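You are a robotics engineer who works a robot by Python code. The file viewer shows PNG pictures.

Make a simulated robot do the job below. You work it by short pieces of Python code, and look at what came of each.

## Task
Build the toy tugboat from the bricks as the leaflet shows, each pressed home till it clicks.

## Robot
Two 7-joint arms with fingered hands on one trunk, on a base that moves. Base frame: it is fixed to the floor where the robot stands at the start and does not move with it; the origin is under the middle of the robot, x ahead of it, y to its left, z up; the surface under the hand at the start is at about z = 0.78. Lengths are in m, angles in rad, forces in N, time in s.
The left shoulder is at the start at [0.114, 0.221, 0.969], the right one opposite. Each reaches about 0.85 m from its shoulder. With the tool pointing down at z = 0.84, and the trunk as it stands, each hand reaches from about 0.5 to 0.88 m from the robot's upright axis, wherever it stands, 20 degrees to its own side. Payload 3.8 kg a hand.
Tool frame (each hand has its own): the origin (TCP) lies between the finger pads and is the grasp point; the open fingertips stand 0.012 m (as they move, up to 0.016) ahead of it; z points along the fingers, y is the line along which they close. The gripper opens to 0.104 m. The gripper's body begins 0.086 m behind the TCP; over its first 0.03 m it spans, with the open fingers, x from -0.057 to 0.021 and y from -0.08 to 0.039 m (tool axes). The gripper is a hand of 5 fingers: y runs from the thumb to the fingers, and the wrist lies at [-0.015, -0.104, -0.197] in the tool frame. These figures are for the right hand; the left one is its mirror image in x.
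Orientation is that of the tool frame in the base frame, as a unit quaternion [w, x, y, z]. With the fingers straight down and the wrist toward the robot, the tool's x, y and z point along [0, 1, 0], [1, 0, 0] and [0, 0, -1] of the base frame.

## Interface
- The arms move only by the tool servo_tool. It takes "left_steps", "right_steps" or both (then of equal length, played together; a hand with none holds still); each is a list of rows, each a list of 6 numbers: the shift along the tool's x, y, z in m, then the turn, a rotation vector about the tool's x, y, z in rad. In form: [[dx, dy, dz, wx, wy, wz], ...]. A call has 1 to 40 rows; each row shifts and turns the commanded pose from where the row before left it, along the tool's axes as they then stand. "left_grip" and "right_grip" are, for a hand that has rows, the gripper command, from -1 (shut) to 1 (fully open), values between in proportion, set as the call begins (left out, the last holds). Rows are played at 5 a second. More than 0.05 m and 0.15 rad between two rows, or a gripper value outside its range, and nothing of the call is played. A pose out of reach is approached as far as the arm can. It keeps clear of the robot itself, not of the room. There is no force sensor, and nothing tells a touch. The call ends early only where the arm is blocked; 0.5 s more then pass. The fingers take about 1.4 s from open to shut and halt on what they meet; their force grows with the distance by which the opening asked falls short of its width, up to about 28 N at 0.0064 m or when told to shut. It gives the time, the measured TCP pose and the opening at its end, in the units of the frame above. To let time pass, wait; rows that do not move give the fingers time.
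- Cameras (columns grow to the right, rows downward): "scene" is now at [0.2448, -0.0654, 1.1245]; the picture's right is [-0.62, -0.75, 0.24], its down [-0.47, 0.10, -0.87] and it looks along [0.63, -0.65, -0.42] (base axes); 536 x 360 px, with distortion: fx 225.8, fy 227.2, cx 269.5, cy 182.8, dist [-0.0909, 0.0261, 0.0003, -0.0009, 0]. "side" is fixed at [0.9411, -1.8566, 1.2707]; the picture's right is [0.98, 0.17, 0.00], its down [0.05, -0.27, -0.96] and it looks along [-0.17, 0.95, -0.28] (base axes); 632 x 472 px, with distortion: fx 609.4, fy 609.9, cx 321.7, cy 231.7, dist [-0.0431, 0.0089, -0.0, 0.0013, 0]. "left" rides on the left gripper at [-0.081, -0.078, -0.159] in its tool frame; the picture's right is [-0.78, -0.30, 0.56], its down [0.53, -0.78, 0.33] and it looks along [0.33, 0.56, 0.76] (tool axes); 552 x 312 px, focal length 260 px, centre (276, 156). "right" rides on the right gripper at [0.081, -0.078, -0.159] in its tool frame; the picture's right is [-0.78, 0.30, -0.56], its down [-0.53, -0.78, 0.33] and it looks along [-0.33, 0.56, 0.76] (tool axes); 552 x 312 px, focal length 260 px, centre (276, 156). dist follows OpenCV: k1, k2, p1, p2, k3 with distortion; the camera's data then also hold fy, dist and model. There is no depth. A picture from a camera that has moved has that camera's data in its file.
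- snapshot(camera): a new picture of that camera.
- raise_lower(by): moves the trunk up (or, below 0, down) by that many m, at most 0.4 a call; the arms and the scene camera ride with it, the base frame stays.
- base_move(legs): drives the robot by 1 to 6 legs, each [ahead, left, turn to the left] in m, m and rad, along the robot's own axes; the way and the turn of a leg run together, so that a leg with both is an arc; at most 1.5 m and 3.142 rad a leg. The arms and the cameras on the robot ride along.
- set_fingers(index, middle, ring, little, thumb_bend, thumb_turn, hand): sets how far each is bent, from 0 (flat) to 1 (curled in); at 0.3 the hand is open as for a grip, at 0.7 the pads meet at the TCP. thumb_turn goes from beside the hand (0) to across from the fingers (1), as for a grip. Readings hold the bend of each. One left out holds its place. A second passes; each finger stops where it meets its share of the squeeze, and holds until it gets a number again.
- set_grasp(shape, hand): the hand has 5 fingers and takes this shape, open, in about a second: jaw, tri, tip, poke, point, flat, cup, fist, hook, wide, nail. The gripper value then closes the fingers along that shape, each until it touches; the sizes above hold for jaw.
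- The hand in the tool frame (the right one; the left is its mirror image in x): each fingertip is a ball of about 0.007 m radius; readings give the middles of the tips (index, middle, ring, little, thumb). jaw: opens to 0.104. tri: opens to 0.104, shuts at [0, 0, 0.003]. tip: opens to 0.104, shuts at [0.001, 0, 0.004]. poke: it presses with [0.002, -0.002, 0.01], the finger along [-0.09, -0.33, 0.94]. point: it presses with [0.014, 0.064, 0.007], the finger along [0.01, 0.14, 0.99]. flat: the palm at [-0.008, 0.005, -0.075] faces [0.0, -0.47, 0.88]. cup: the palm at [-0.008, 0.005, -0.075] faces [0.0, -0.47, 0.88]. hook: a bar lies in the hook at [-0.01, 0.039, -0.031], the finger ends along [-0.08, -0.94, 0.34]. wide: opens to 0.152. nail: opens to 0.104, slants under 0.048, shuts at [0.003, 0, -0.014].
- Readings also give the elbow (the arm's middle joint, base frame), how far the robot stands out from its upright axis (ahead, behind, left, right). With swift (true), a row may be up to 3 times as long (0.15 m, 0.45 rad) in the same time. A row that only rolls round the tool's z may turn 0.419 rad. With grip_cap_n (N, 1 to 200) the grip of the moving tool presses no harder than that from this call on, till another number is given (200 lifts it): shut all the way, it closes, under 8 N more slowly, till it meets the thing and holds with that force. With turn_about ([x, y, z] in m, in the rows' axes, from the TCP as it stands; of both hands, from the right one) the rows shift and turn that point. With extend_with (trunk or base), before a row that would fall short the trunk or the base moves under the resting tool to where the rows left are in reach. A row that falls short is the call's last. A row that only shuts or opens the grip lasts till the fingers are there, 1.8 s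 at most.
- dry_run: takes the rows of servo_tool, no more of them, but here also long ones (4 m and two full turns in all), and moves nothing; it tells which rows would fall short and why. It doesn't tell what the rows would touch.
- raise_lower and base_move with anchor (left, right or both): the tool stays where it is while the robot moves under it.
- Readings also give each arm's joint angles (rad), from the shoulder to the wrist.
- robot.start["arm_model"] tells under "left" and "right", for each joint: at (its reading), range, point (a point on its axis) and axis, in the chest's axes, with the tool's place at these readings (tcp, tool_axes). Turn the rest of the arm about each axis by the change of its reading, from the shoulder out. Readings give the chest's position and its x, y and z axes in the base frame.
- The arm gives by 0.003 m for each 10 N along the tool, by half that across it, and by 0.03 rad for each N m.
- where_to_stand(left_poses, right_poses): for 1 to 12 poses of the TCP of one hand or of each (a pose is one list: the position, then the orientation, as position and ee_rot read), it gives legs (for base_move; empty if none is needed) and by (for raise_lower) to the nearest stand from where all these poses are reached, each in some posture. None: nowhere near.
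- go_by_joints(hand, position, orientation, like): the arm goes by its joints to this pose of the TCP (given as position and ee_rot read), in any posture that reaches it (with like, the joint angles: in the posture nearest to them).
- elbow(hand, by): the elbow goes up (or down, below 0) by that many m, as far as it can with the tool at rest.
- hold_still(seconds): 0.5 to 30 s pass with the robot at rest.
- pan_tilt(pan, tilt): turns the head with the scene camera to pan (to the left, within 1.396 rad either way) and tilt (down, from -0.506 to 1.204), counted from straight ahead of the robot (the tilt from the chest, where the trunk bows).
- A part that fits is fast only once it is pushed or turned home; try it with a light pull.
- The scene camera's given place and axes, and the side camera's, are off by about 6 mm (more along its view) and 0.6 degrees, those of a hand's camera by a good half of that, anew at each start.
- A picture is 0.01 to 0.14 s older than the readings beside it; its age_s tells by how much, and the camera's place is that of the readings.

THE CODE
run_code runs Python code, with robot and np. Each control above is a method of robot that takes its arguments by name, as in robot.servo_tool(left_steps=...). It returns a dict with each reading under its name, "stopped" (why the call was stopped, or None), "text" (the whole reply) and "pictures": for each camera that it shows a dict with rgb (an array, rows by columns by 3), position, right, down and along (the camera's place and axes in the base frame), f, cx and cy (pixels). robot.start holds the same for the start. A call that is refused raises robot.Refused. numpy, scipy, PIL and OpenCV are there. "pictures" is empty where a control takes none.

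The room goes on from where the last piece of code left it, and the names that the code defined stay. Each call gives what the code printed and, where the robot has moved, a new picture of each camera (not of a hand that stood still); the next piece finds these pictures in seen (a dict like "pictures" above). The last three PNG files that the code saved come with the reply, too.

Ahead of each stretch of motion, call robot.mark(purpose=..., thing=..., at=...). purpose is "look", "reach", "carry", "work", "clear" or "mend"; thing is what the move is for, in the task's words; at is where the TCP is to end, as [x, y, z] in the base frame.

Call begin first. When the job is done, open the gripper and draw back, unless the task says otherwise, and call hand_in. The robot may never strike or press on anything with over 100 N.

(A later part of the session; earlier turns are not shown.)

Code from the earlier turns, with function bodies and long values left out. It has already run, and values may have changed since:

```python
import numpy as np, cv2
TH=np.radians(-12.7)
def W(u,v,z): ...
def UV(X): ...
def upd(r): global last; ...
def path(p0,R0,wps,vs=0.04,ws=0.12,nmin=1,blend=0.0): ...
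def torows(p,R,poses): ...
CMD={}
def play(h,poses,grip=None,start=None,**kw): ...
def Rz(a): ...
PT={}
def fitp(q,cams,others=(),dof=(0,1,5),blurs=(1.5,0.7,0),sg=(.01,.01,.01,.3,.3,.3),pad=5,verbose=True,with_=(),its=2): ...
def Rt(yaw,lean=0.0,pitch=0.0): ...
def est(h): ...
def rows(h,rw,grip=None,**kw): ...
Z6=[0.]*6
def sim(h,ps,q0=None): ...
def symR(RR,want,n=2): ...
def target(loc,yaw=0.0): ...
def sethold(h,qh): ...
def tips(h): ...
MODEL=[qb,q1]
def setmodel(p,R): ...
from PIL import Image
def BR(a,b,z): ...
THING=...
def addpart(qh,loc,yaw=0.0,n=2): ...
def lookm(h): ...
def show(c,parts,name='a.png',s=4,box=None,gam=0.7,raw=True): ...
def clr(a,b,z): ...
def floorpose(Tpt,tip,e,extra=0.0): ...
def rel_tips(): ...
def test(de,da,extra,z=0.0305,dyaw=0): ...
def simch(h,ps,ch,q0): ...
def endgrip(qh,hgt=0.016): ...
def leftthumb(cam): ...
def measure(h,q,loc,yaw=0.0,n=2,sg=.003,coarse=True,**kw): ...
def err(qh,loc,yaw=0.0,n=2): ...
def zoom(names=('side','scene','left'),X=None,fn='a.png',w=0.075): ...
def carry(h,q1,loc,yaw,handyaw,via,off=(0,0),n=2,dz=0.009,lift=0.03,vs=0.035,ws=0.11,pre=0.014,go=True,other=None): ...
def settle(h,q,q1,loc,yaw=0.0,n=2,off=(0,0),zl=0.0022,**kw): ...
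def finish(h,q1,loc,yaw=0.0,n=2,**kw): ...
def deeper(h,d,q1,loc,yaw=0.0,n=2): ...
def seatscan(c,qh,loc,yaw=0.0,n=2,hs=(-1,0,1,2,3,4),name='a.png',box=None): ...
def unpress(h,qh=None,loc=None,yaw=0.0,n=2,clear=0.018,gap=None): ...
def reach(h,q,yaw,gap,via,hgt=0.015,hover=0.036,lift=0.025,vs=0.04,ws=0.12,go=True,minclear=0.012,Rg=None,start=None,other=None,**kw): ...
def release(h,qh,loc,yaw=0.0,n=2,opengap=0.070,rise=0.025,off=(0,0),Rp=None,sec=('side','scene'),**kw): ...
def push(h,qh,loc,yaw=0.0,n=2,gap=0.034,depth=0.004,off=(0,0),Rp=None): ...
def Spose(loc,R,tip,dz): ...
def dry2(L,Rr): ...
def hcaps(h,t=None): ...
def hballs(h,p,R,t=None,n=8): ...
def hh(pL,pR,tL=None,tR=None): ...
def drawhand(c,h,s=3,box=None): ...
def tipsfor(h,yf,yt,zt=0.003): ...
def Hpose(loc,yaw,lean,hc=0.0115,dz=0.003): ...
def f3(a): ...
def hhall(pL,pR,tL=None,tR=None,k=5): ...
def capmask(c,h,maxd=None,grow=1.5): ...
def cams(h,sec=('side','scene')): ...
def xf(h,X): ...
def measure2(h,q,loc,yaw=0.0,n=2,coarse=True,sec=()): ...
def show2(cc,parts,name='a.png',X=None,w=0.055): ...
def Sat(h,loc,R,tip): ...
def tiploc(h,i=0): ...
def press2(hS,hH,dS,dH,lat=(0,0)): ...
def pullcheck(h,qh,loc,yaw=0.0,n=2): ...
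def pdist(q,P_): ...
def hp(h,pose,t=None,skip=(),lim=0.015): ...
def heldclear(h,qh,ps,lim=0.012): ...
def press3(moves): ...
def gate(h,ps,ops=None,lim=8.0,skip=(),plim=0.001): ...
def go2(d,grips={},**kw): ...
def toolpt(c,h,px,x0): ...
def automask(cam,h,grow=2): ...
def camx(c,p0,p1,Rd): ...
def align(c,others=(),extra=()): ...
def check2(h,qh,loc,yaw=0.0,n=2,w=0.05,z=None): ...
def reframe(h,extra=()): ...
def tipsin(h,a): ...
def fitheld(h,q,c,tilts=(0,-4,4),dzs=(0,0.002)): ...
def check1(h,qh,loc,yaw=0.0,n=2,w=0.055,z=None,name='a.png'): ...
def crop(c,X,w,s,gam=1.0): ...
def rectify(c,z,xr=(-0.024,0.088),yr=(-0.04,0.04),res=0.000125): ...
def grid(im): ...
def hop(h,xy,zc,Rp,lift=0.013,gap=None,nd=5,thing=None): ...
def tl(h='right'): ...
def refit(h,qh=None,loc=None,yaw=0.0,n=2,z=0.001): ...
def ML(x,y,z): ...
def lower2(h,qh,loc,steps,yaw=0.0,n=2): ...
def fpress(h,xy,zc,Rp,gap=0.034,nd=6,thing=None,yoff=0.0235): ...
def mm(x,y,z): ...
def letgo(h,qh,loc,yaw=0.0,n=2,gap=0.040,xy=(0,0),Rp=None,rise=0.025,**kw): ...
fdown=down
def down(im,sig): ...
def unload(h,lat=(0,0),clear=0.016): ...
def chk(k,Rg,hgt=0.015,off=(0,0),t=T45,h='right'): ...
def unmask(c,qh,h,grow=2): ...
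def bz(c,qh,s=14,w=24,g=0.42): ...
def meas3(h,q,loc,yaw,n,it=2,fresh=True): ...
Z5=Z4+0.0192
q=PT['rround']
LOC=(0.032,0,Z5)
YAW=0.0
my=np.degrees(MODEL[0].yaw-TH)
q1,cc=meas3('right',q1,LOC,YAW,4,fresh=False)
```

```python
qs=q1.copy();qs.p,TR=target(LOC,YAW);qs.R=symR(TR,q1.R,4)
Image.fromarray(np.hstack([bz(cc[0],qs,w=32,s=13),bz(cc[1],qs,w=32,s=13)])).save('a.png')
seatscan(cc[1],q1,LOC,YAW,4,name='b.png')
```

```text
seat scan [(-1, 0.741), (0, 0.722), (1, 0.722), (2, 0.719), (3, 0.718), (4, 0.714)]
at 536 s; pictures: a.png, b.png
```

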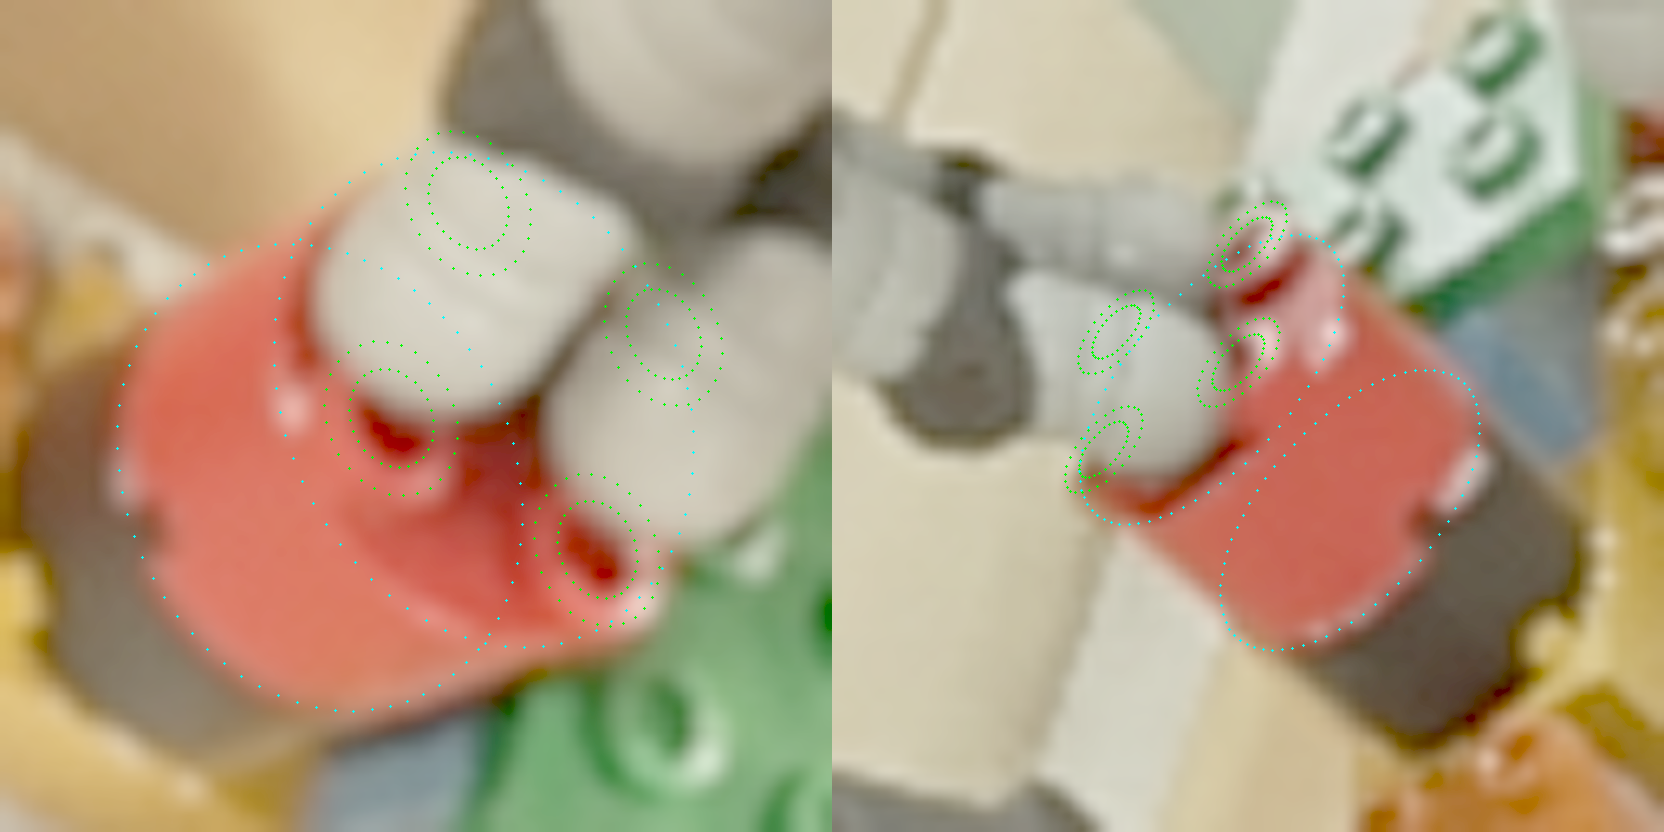

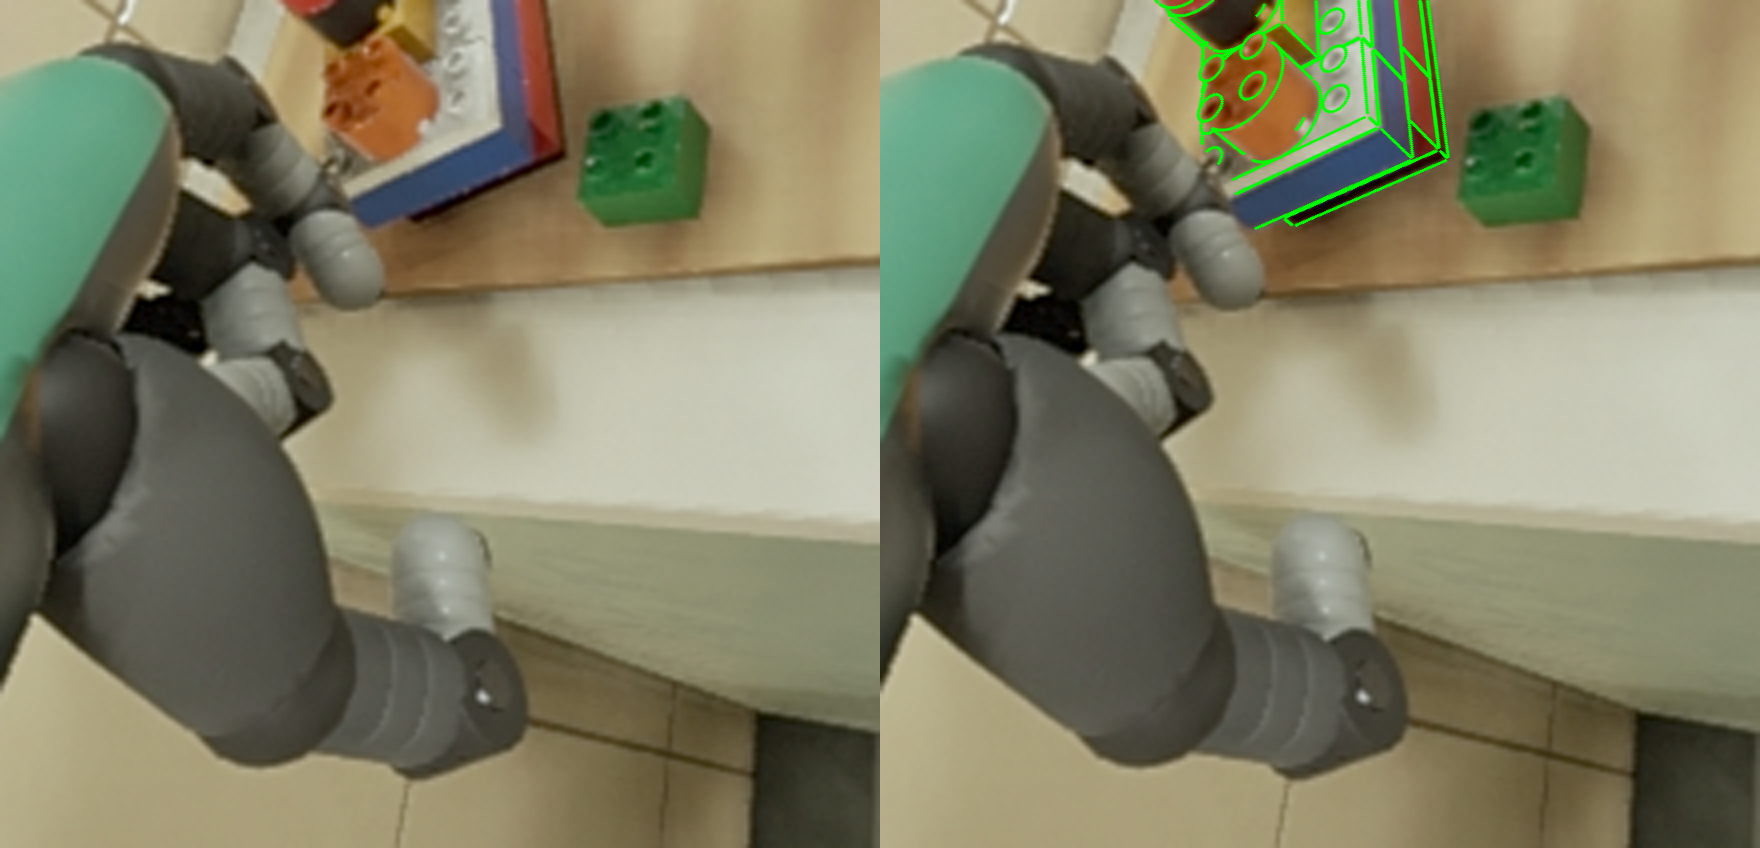

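```python
unload('right',(0,2.0),clear=0.02)
c=refit('right',q1,LOC,YAW,4,z=0)
cc=check2('right',q1,LOC,YAW,4,w=0.04,z=0.001)
q1,cc=meas3('right',q1,LOC,YAW,4,fresh=False)
```

```text
right at [ 0.7889 -0.0932  0.9251] err mm [ 2.   1.  -0.7] deg [ 0.2  -0.12  0.23] gap 0.0416 t 537.6
base uv [ 0.8248 -0.1174  0.7885] yaw 105.11 | moved mm [ 0.55 -0.09  0.  ] deg [ 0.    0.   -1.09] | sd [0.03 0.02 0.04] cost [0.59]
align left [ 1.8  0.7 -2. ] [-0.05  0.15  0.24] 0.77
model [ 0.8247 -0.1173  0.7887] 105.18 moved [-0.09  0.09  0.13] 0.04 | held moved [ 0.53 -0.64 -1.07] [-0.7  -1.27 -0.34] sd [0.1  0.1  0.11] [0.24 0.22 0.27] cams [ 0.  -0.1] [0.63, 0.76]
rround vs seat (model axes) mm [-1.04 -0.6  -0.19] deg [-1.04  1.01 -0.38]
align left [ 1.8  0.7 -2. ] [-0.04  0.12  0.2 ] 0.66
model [ 0.8247 -0.1172  0.7887] 105.2 moved [-0.04  0.03  0.11] 0.01 | held moved [ 0.1  -0.16 -0.09] [-0.26  0.71  0.4 ] sd [0.09 0.09 0.11] [0.23 0.22 0.26] cams [ 0.1 -0.1] [0.67, 0.66]
rround vs seat (model axes) mm [-1.25 -0.56 -0.38] deg [-0.29  1.07  0.  ]
align left [ 1.9  0.7 -2.1] [-0.02  0.11  0.19] 0.66
model [ 0.8247 -0.1172  0.7888] 105.2 moved [-0.03  0.02  0.08] 0.0 | held moved [ 0.08 -0.06 -0.02] [-0.07  0.04  0.07] sd [0.09 0.09 0.11] [0.24 0.22 0.27] cams [ 0.1 -0.1] [0.67, 0.66]
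rround vs seat (model axes) mm [-1.36 -0.63 -0.47] deg [-0.23  1.12  0.07]
at 538 s; pictures: scene, right, side, a.png
```

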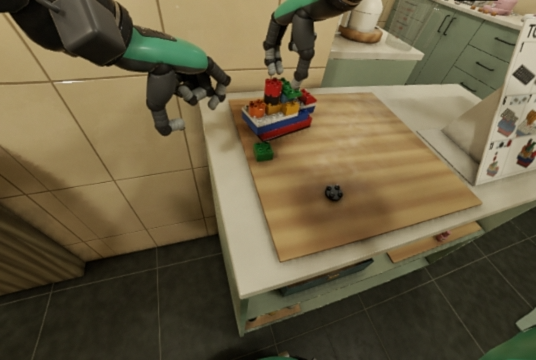

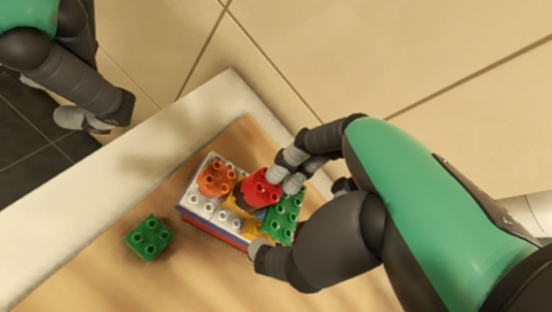

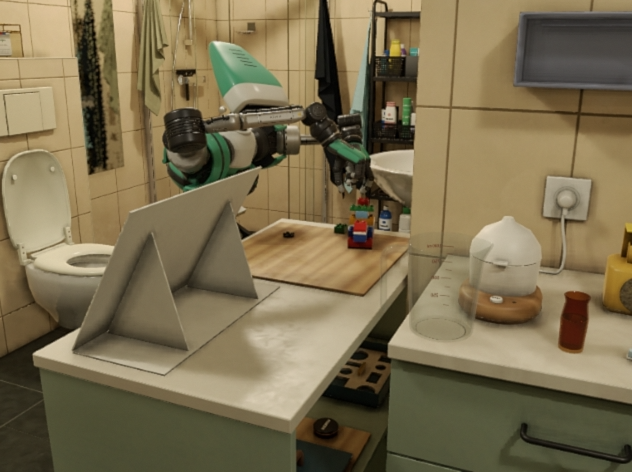

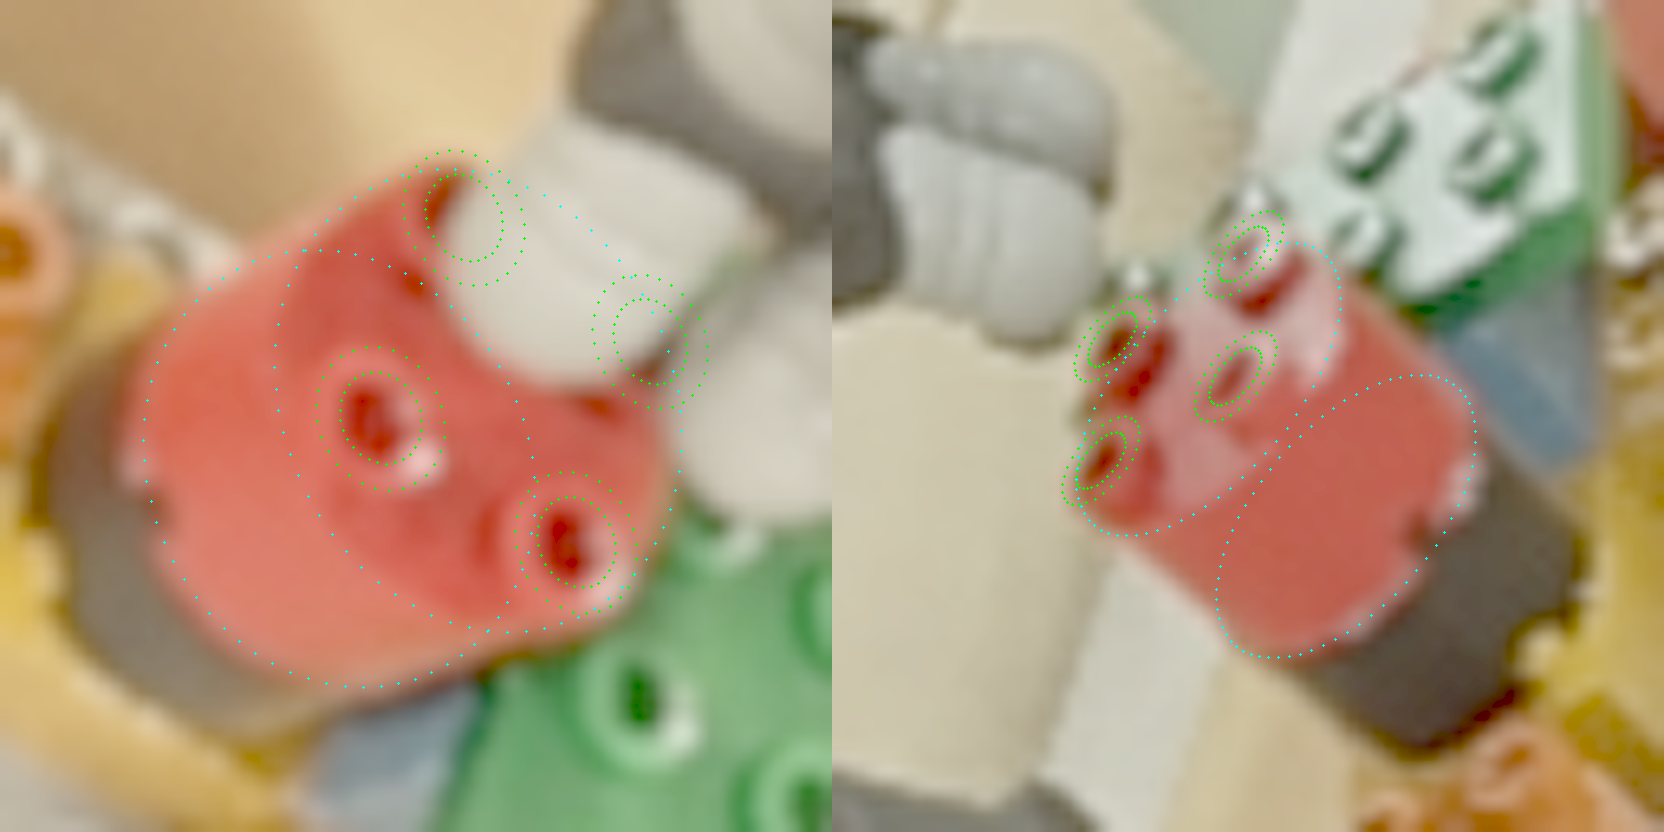

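```python
addpart(q1,LOC,YAW,4); setmodel(np.r_[MODEL[0].p[:2],0.7885],Rz(MODEL[0].yaw)); my=np.degrees(MODEL[0].yaw-TH)
q=PT['bplate'];print(UV(q.p),np.degrees(q.yaw-TH),q.h,my)
st=est('right')
for yw in (82,60,-8):
    Rg=Rt(yw);pg=q.p+[0,0,-0.007]
    via=[(W(0.72,-0.125,0.92),Rt(15+0.45*(yw-15))),(W(0.645,-0.146,0.875),Rt(15+0.9*(yw-15)))]
    ps=path(*st,via+[(pg+[0,0,0.055],Rg),(pg+[0,0,0.04],Rg),(pg,Rg)],vs=0.04,ws=0.12)
    s_,qq=sim('right',ps);print(yw,'rows',len(ps),'ikerr',s_[:,0].max().round(4),'clear',s_[:,1:3].min(0).round(3),'elbow',s_[-1,3:].round(3),'minz',s_[:,5].min().round(3),qq.round(2))
    print(robot.dry_run(right_steps=torows(*st,ps))['text'].split('\n')[0])
```

```text
[ 0.6248 -0.149   0.787 ] 82.20475113769746 0.0064 105.20490148115704
82 rows 13 ikerr 0.0 clear [0.186 0.23 ] elbow [ 0.339 -0.418  0.981] minz 0.981 [-0.7   1.59  1.06  2.17  2.08 -1.14 -0.94]
every row is in reach
60 rows 10 ikerr 0.0 clear [0.209 0.227] elbow [ 0.306 -0.419  0.959] minz 0.959 [-0.61  1.46  0.99  2.32  1.82 -1.04 -0.47]
every row is in reach
-8 rows 9 ikerr 0.0312 clear [0.226 0.273] elbow [ 0.361 -0.414  0.992] minz 0.992 [-0.76  1.68  1.16  2.48  1.13 -1.34  1.19]
right hand would fall short: row 6, 7, 8 (row 6: joint 4 at its end (1 is at the shoulder); short by 0.023 m and 0.035 rad; the last pose is in reach with the trunk moved by 0.1 m; with extend_with the robot looks for a place from which the rows are in reach)
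at 538 s; pictures: scene, side
```

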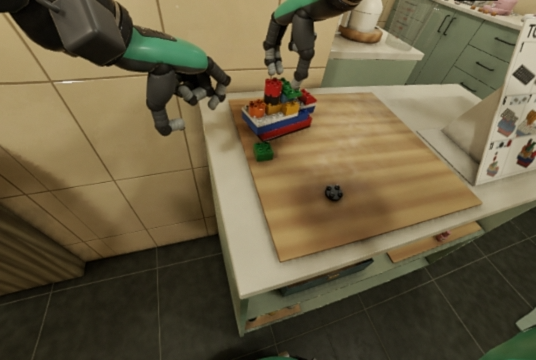

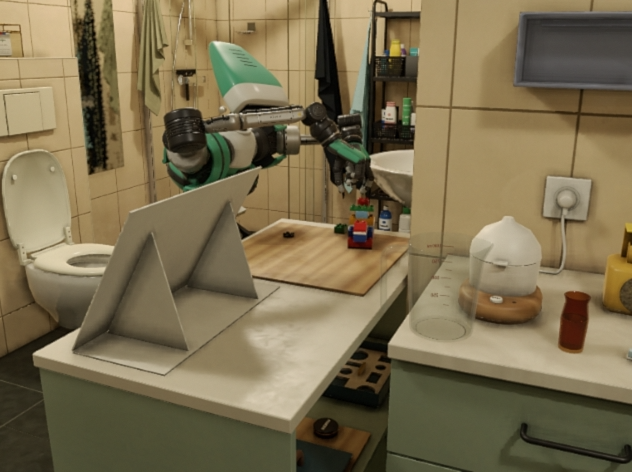

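```python
Rg=Rt(82.2)
robot.mark(purpose='reach',thing=THING['bplate'],at=[float(x) for x in q.p+[0,0,-0.007]])
r=upd(robot.set_grasp(shape='nail',hand='right'))
via=[(W(0.72,-0.125,0.92),Rt(45)),(W(0.645,-0.146,0.872),Rt(75))]
c=reach('right',q,0,0.043,via,hgt=-0.007,hover=0.032,Rg=Rg,lift=0)
print(tips('right'))
```

```text
rows 12 ikerr 0.0 clear [0.186 0.23 ] elbow [ 0.34  -0.418  0.981] minz 0.981 [-0.7   1.59  1.06  2.17  2.09 -1.14 -0.94]
right [ 0.627  -0.1488  0.8123] t 542.7 elbow [ 0.3416 -0.4184  0.9863] nail [0.63, 0.93, 0.95, 0.96, 0.41, 1.0]
bplate uv [ 0.6277 -0.15    0.787 ] yaw 82.78 | moved mm [ 2.94 -1.03  0.  ] deg [0.   0.   0.57] | sd [0.02 0.03 0.22] cost [0.1]
[[2.4, 28.1, -13.8], [-7.9, -3.3, -46.9], [1.0, -29.4, -14.5]]
at 543 s; pictures: scene, right, side, a.png
```

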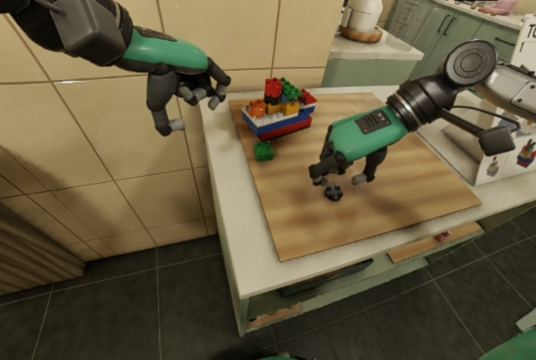

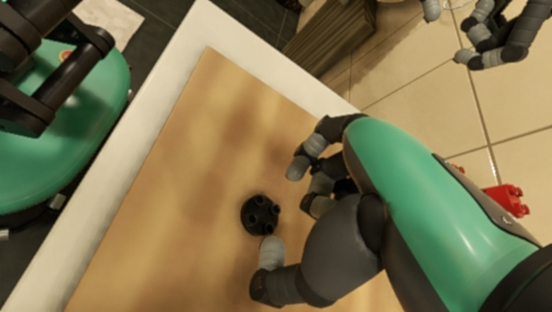

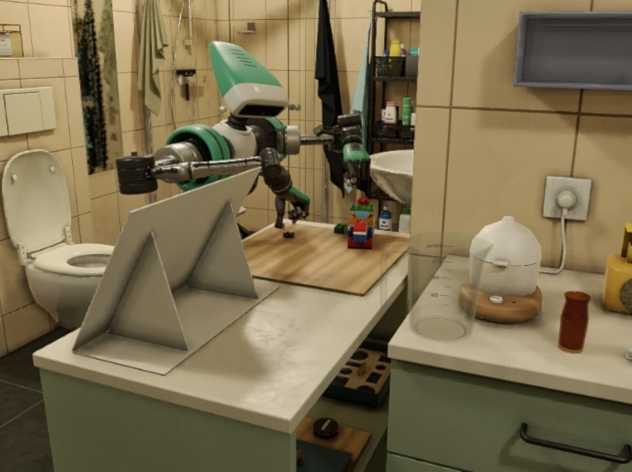

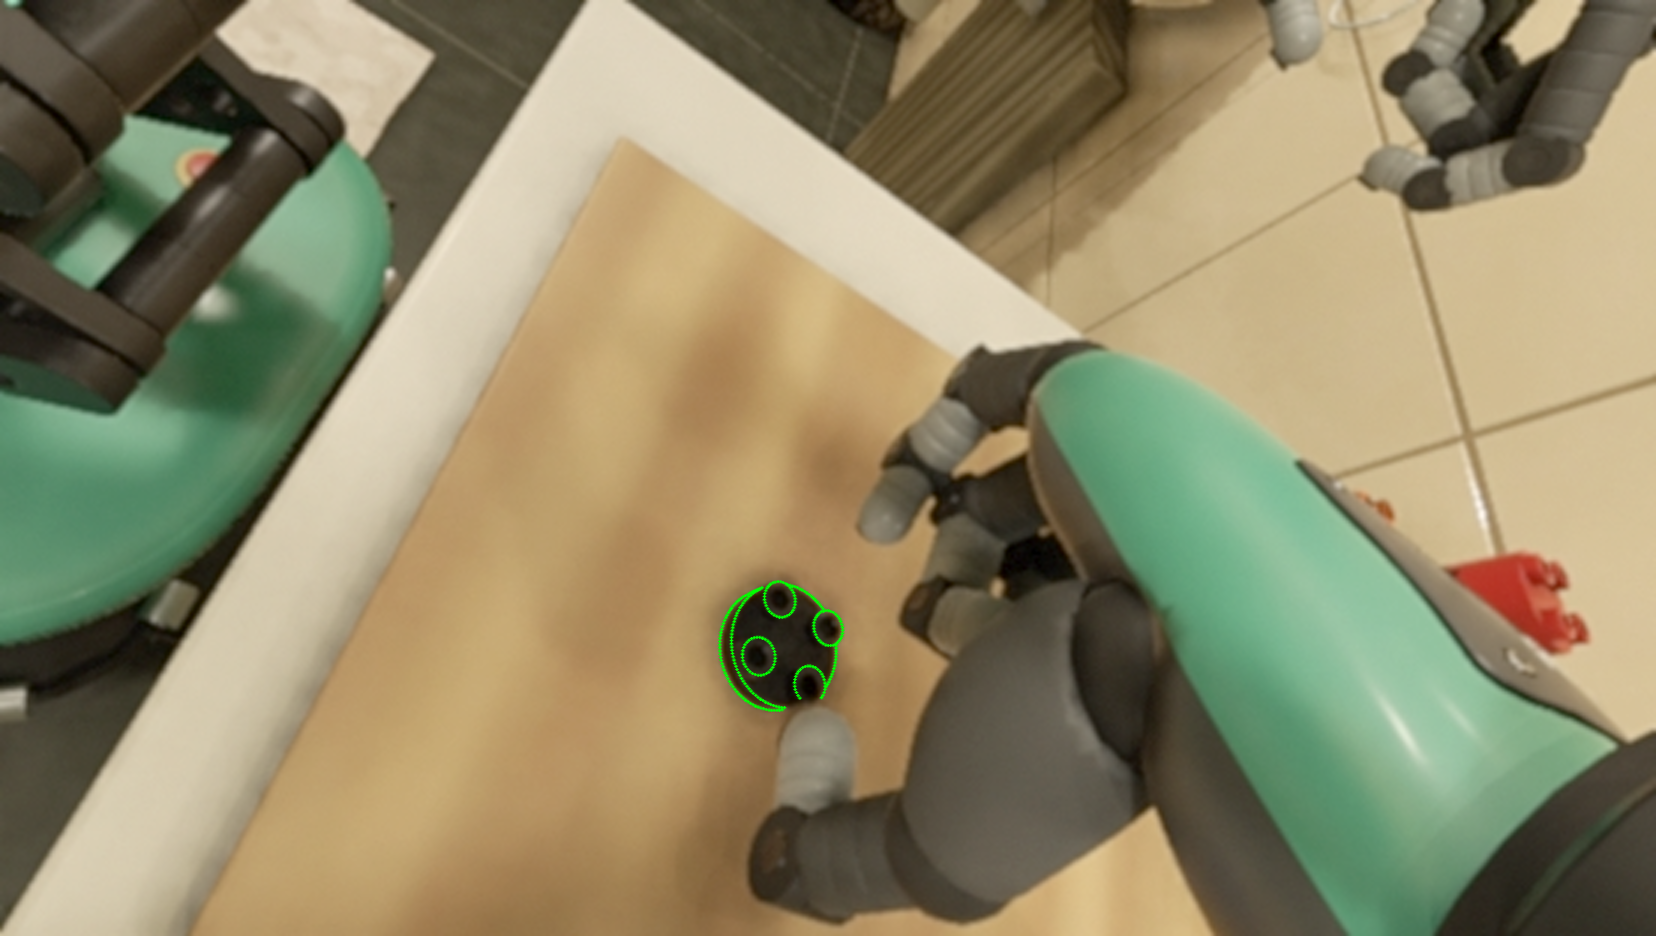

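```python
Rg=Rt(82.6);OFFN=np.array([0.0013,-0.0006,0])
st=est('right');pg=q.p-Rg@OFFN
play('right',[(np.r_[pg[:2],z],Rg) for z in (0.804,0.795,0.790)],start=st)
c=lookm('right');fitp(q,c,blurs=(1.5,0.8,0));p,R=est('right');print('in tool',np.round(R.T@(q.p-p)*1e3,1))
qq=q.copy();fitp(qq,c,dof=(0,1,2,5),sg=(.004,.004,.004,.01,.01,.05),blurs=(1,0,0));print('free z in tool',np.round(R.T@(qq.p-p)*1e3,1))
show(c,[q],s=6,box=(210,110,360,260));print(tips('right'))
```

```text
right at [ 0.6282 -0.1478  0.7924] err mm [-0.9  1.8  2.4] deg [ 0.11  0.01 -0.29] gap 0.0421 t 543.7
bplate uv [ 0.6274 -0.1515  0.787 ] yaw 81.19 | moved mm [-0.27 -1.51  0.  ] deg [ 0.    0.   -1.58] | sd [0.03 0.03 0.22] cost [0.1]
in tool [ 2.1 -1.6  3.3]
bplate uv [ 0.6284 -0.1508  0.7853] yaw 81.36 | moved mm [ 0.92  0.66 -1.68] deg [0.   0.   0.17] | sd [0.1  0.05 0.15 0.23] cost [0.08]
free z in tool [ 1.3 -0.8  5. ]
[[2.4, 28.1, -13.8], [-7.9, -3.3, -46.9], [1.0, -29.4, -14.5]]
at 544 s; pictures: scene, right, side, a.png
```

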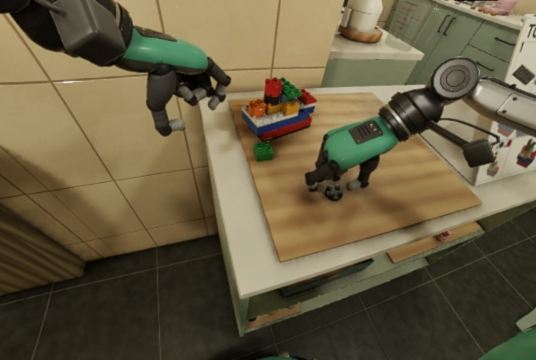

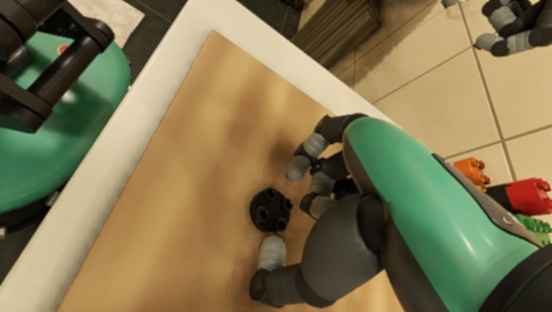

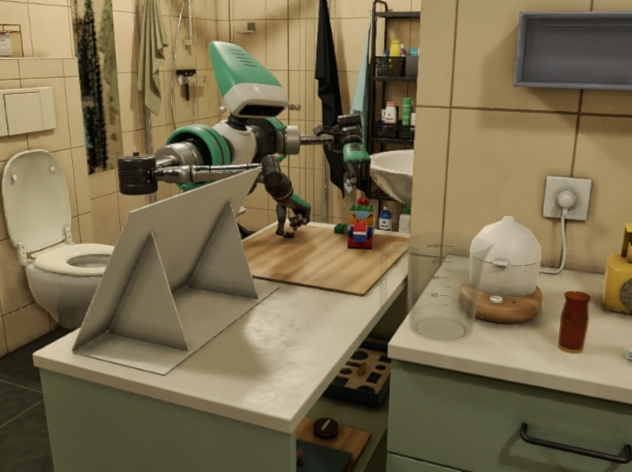

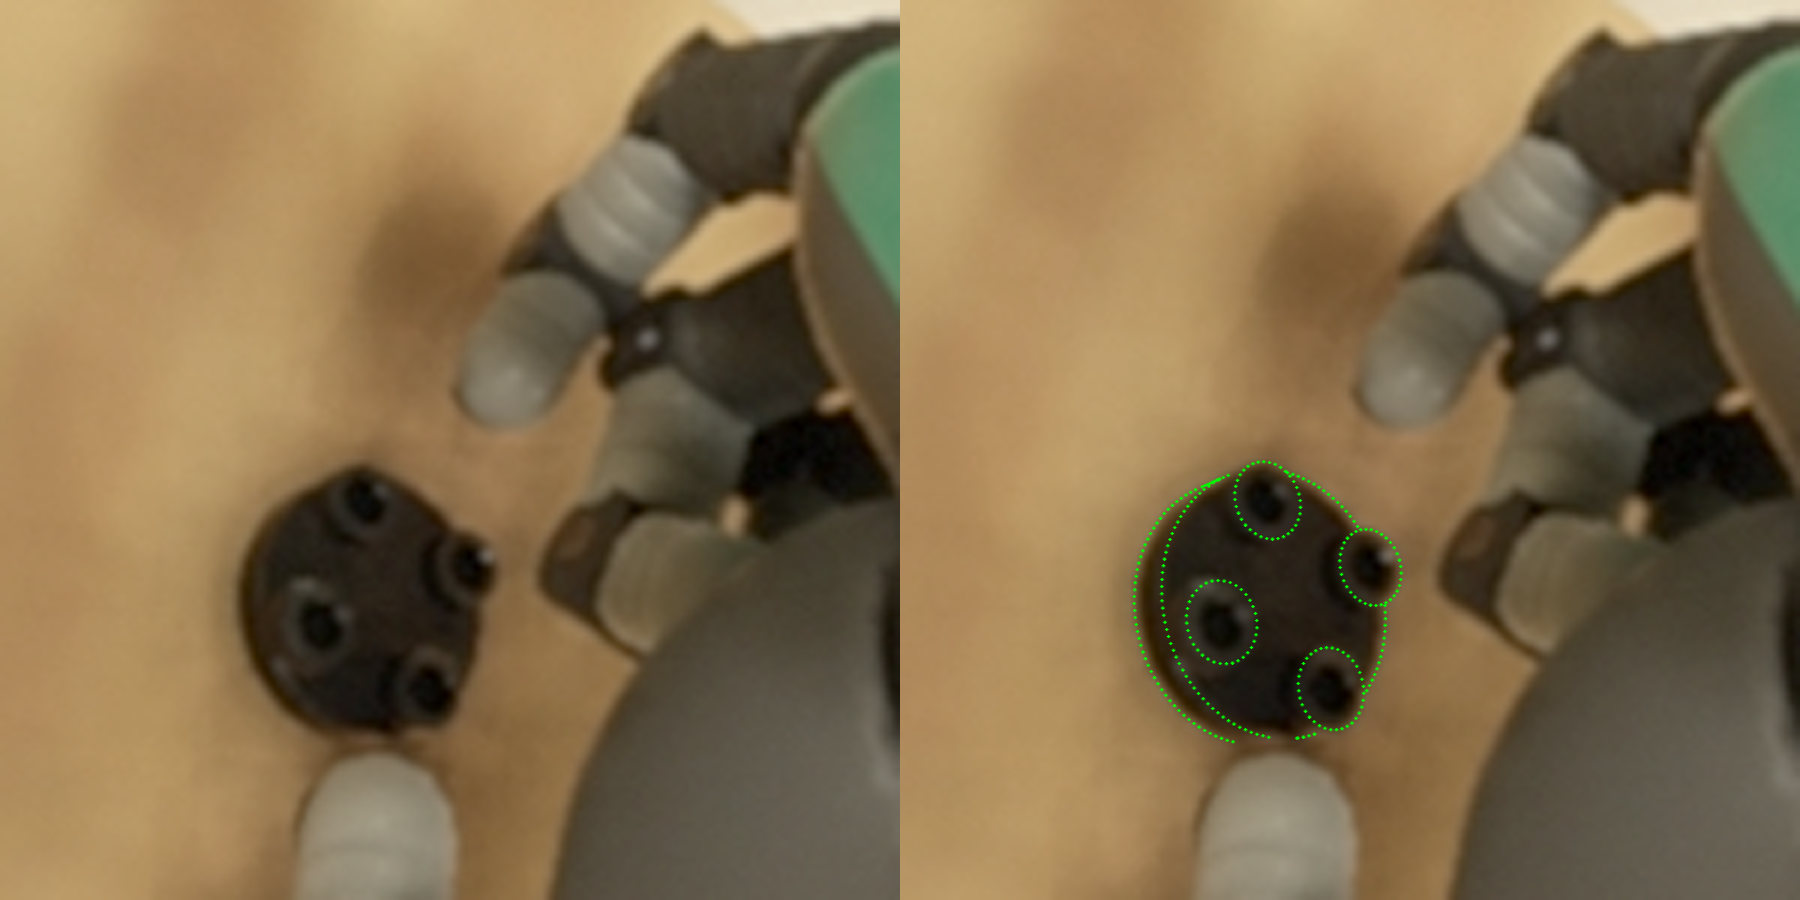

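```python
st=est('right');pm=0.5*(q.p+qq.p);pg=pm-Rg@OFFN
play('right',[(np.r_[pg[:2],z],Rg) for z in (0.785,0.781,0.7787)],start=st)
c=lookm('right');fitp(q,c,blurs=(1.5,0.8,0));p,R=est('right');print('est',UV(p),'in tool',np.round(R.T@(q.p-p)*1e3,1))
qq=q.copy();fitp(qq,c,dof=(0,1,2,5),sg=(.004,.004,.004,.01,.01,.05),blurs=(1,0,0));print('free z in tool',np.round(R.T@(qq.p-p)*1e3,1))
show(c,[q],s=6,box=(210,110,360,260));print(tips('right'))
```

```text
right at [ 0.6284 -0.1483  0.7814] err mm [-0.9  2.5  2.7] deg [0.11 0.01 0.06] gap 0.0421 t 544.6
bplate uv [ 0.6257 -0.1512  0.787 ] yaw 81.68 | moved mm [-1.79  0.28  0.  ] deg [0.   0.   0.49] | sd [0.03 0.03 0.34] cost [0.1]
est [ 0.6272 -0.1512  0.7798] in tool [ 1.5 -0.2 -7.2]
bplate uv [ 0.6267 -0.1504  0.785 ] yaw 82.26 | moved mm [ 1.03  0.78 -2.02] deg [0.   0.   0.58] | sd [0.12 0.06 0.18 0.35] cost [0.09]
free z in tool [ 0.6  0.7 -5.2]
[[2.4, 28.1, -13.8], [-7.9, -3.3, -46.9], [1.0, -29.4, -14.5]]
at 545 s; pictures: scene, right, side, a.png
```

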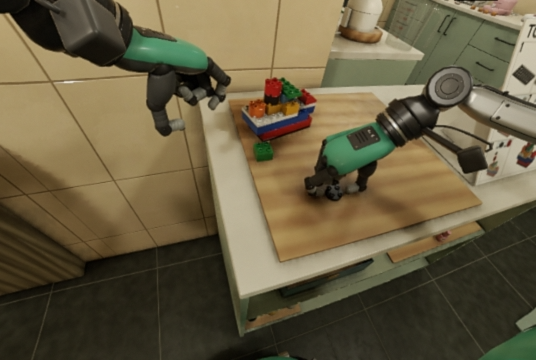

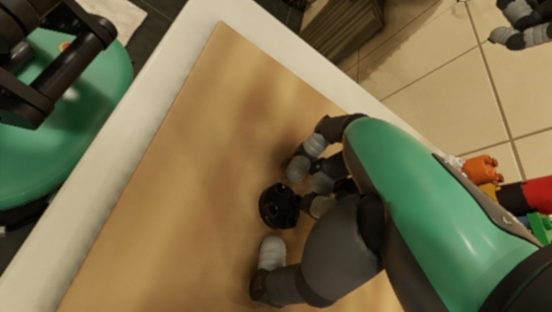

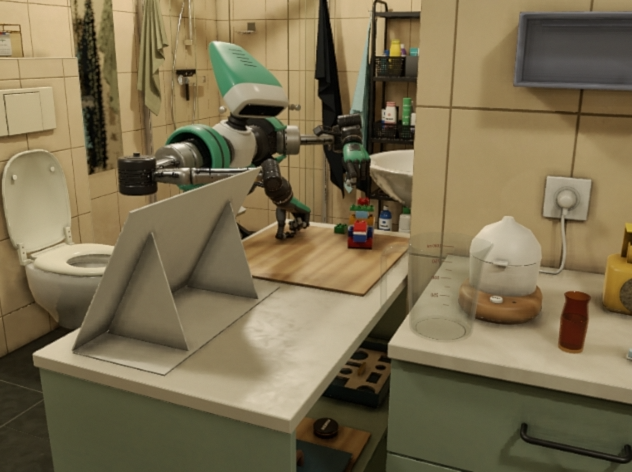

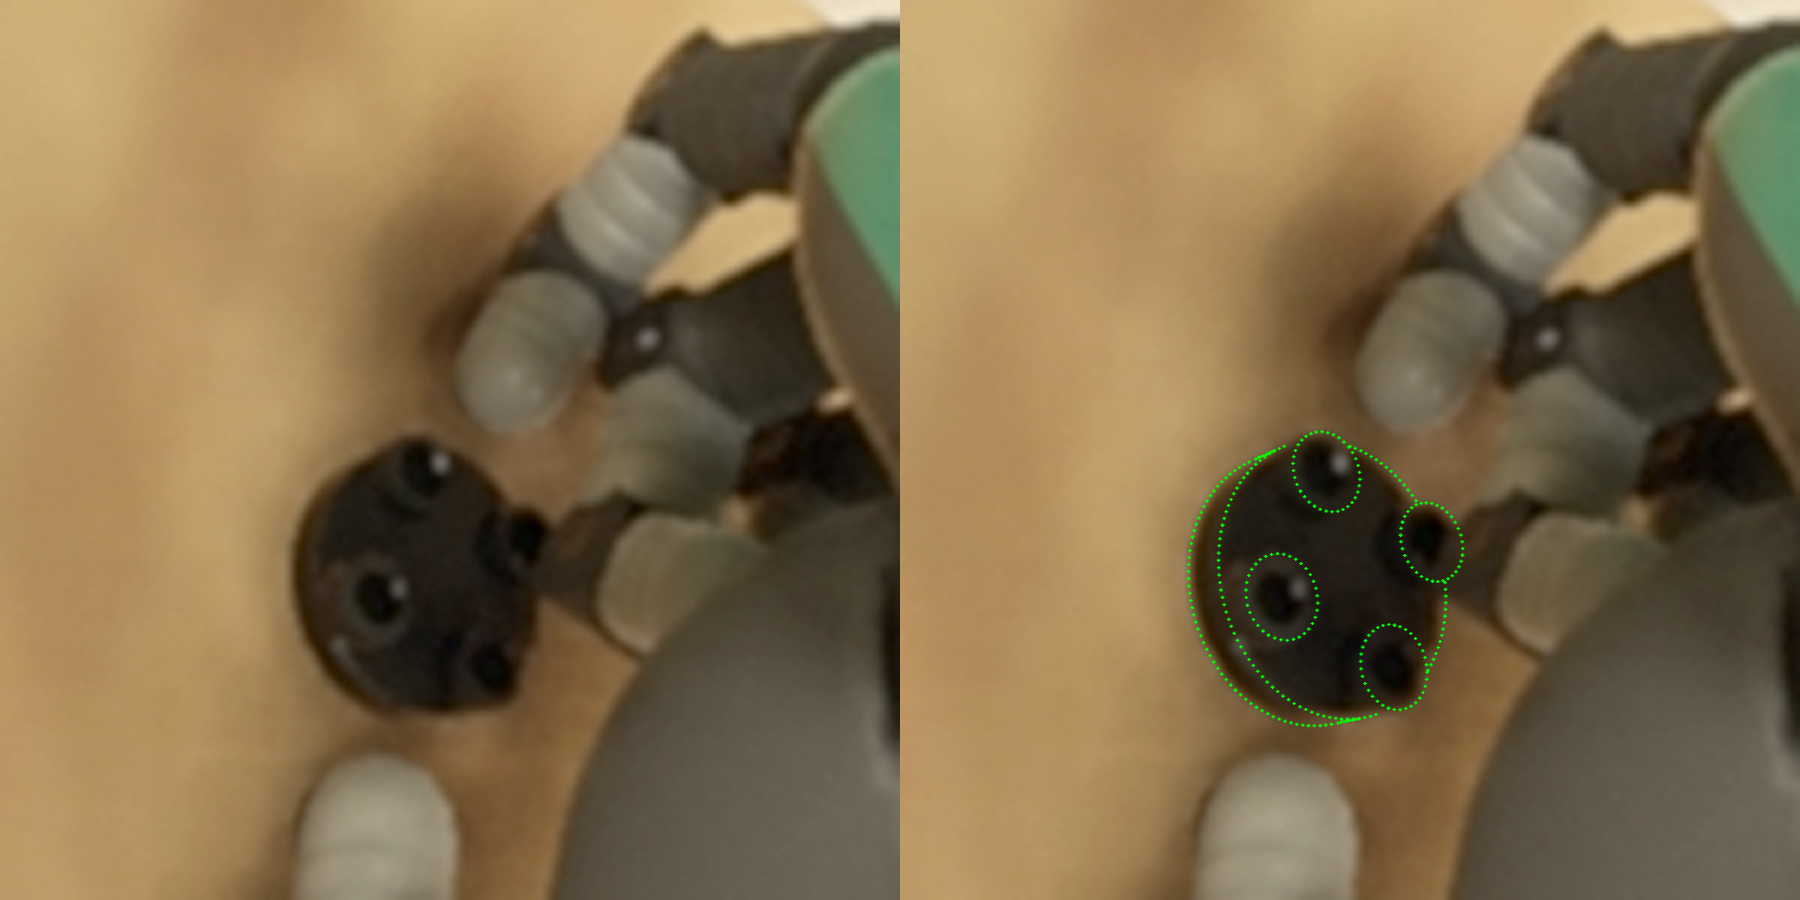

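```python
st=CMD['right']
play('right',[(st[0]-[0,0,0.0015],st[1])],start=st)
print(tips('right'))
rows('right',[Z6]*4,-1,grip_cap_n=5);print(tips('right'))
c=lookm('right');q1=q.copy();fitp(q1,c,dof=range(6),sg=(.002,.002,.001,.05,.05,.05),blurs=(2,1,0));sethold('right',q1)
p,R=est('right');print('est',UV(p),'in tool',np.round(R.T@(q1.p-p)*1e3,1))
show(c,[q1],s=6,box=(210,110,360,260))
```

```text
right at [ 0.628  -0.1481  0.7812] err mm [-1.3  2.7  4. ] deg [ 0.23 -0.1   0.06] gap 0.0422 t 545.1
[[0.7, 27.8, -13.9], [-7.9, -3.3, -46.9], [1.0, -29.4, -14.5]]
right at [ 0.6275 -0.1485  0.7796] gap 0.029 t 546.5
[[3.3, 19.3, -14.9], [-8.1, -4.1, -51.2], [0.8, -22.7, -15.9]]
bplate uv [ 0.6272 -0.1511  0.7872] yaw 81.18 | moved mm [1.55 0.13 0.21] deg [-1.27 -0.24 -0.49] | sd [0.18 0.11 0.26 0.52 0.36 0.52] cost [0.07]
est [ 0.6273 -0.1501  0.7805] in tool [-0.  -1.  -6.7]
at 546 s; pictures: scene, right, side, a.png
```

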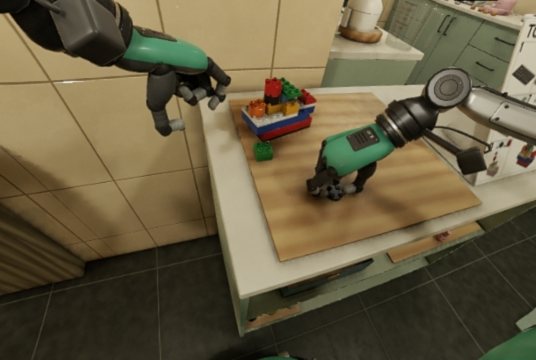

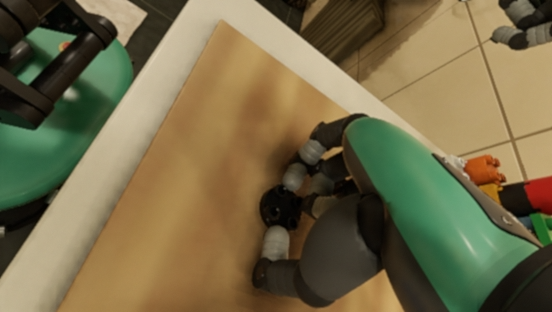

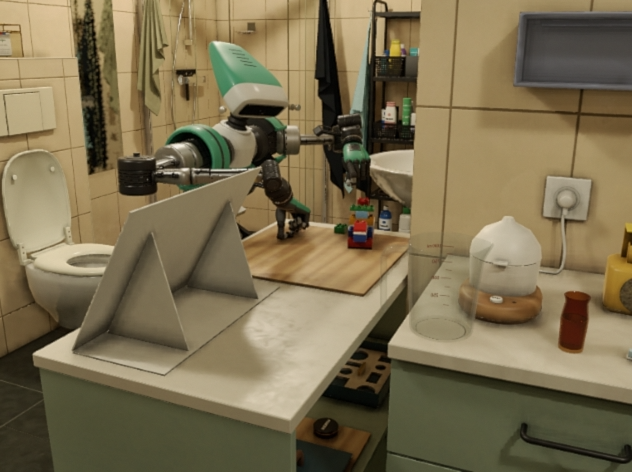

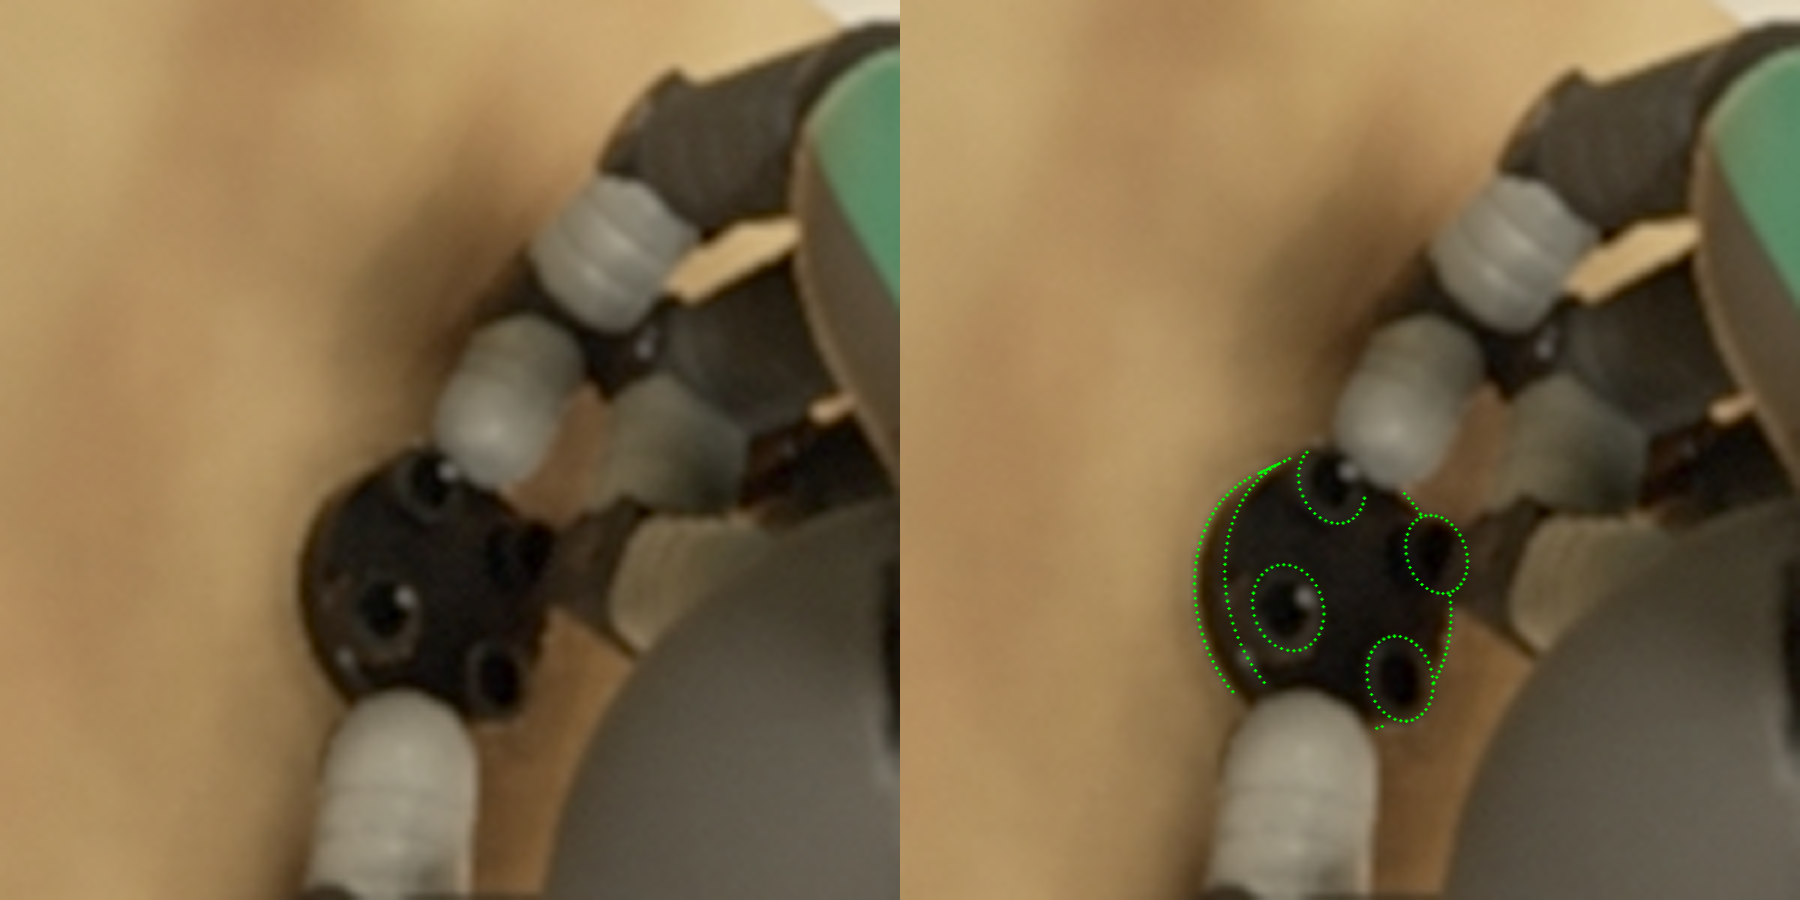

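```python
LOC=(0.032,0,Z5+0.0192);YAW=0.0
robot.mark(purpose='carry',thing=THING['bplate'],at=[float(x) for x in target(LOC,YAW)[0]])
st=CMD['right']; play('right',[(st[0]+[0,0,z],st[1]) for z in (0.003,0.008,0.016,0.024)],start=st)
print(tips('right'))
c=lookm('right'); q1=fitheld('right',q,c); sethold('right',q1)
show(c,[q1],s=6,box=(210,110,360,260))
```

```text
right at [ 0.6299 -0.1466  0.8026] err mm [0.7 4.2 1.4] deg [0.11 0.01 0.06] gap 0.0263 t 547.8
[[2.8, 19.6, -14.1], [-7.5, -2.5, -55.8], [1.9, -22.0, -15.0]]
cost 0.1 in tool [ 1.3 -1.1 -3.8] up [-0.7  3.2] z 0.8062
at 548 s; pictures: scene, right, side, a.png
```

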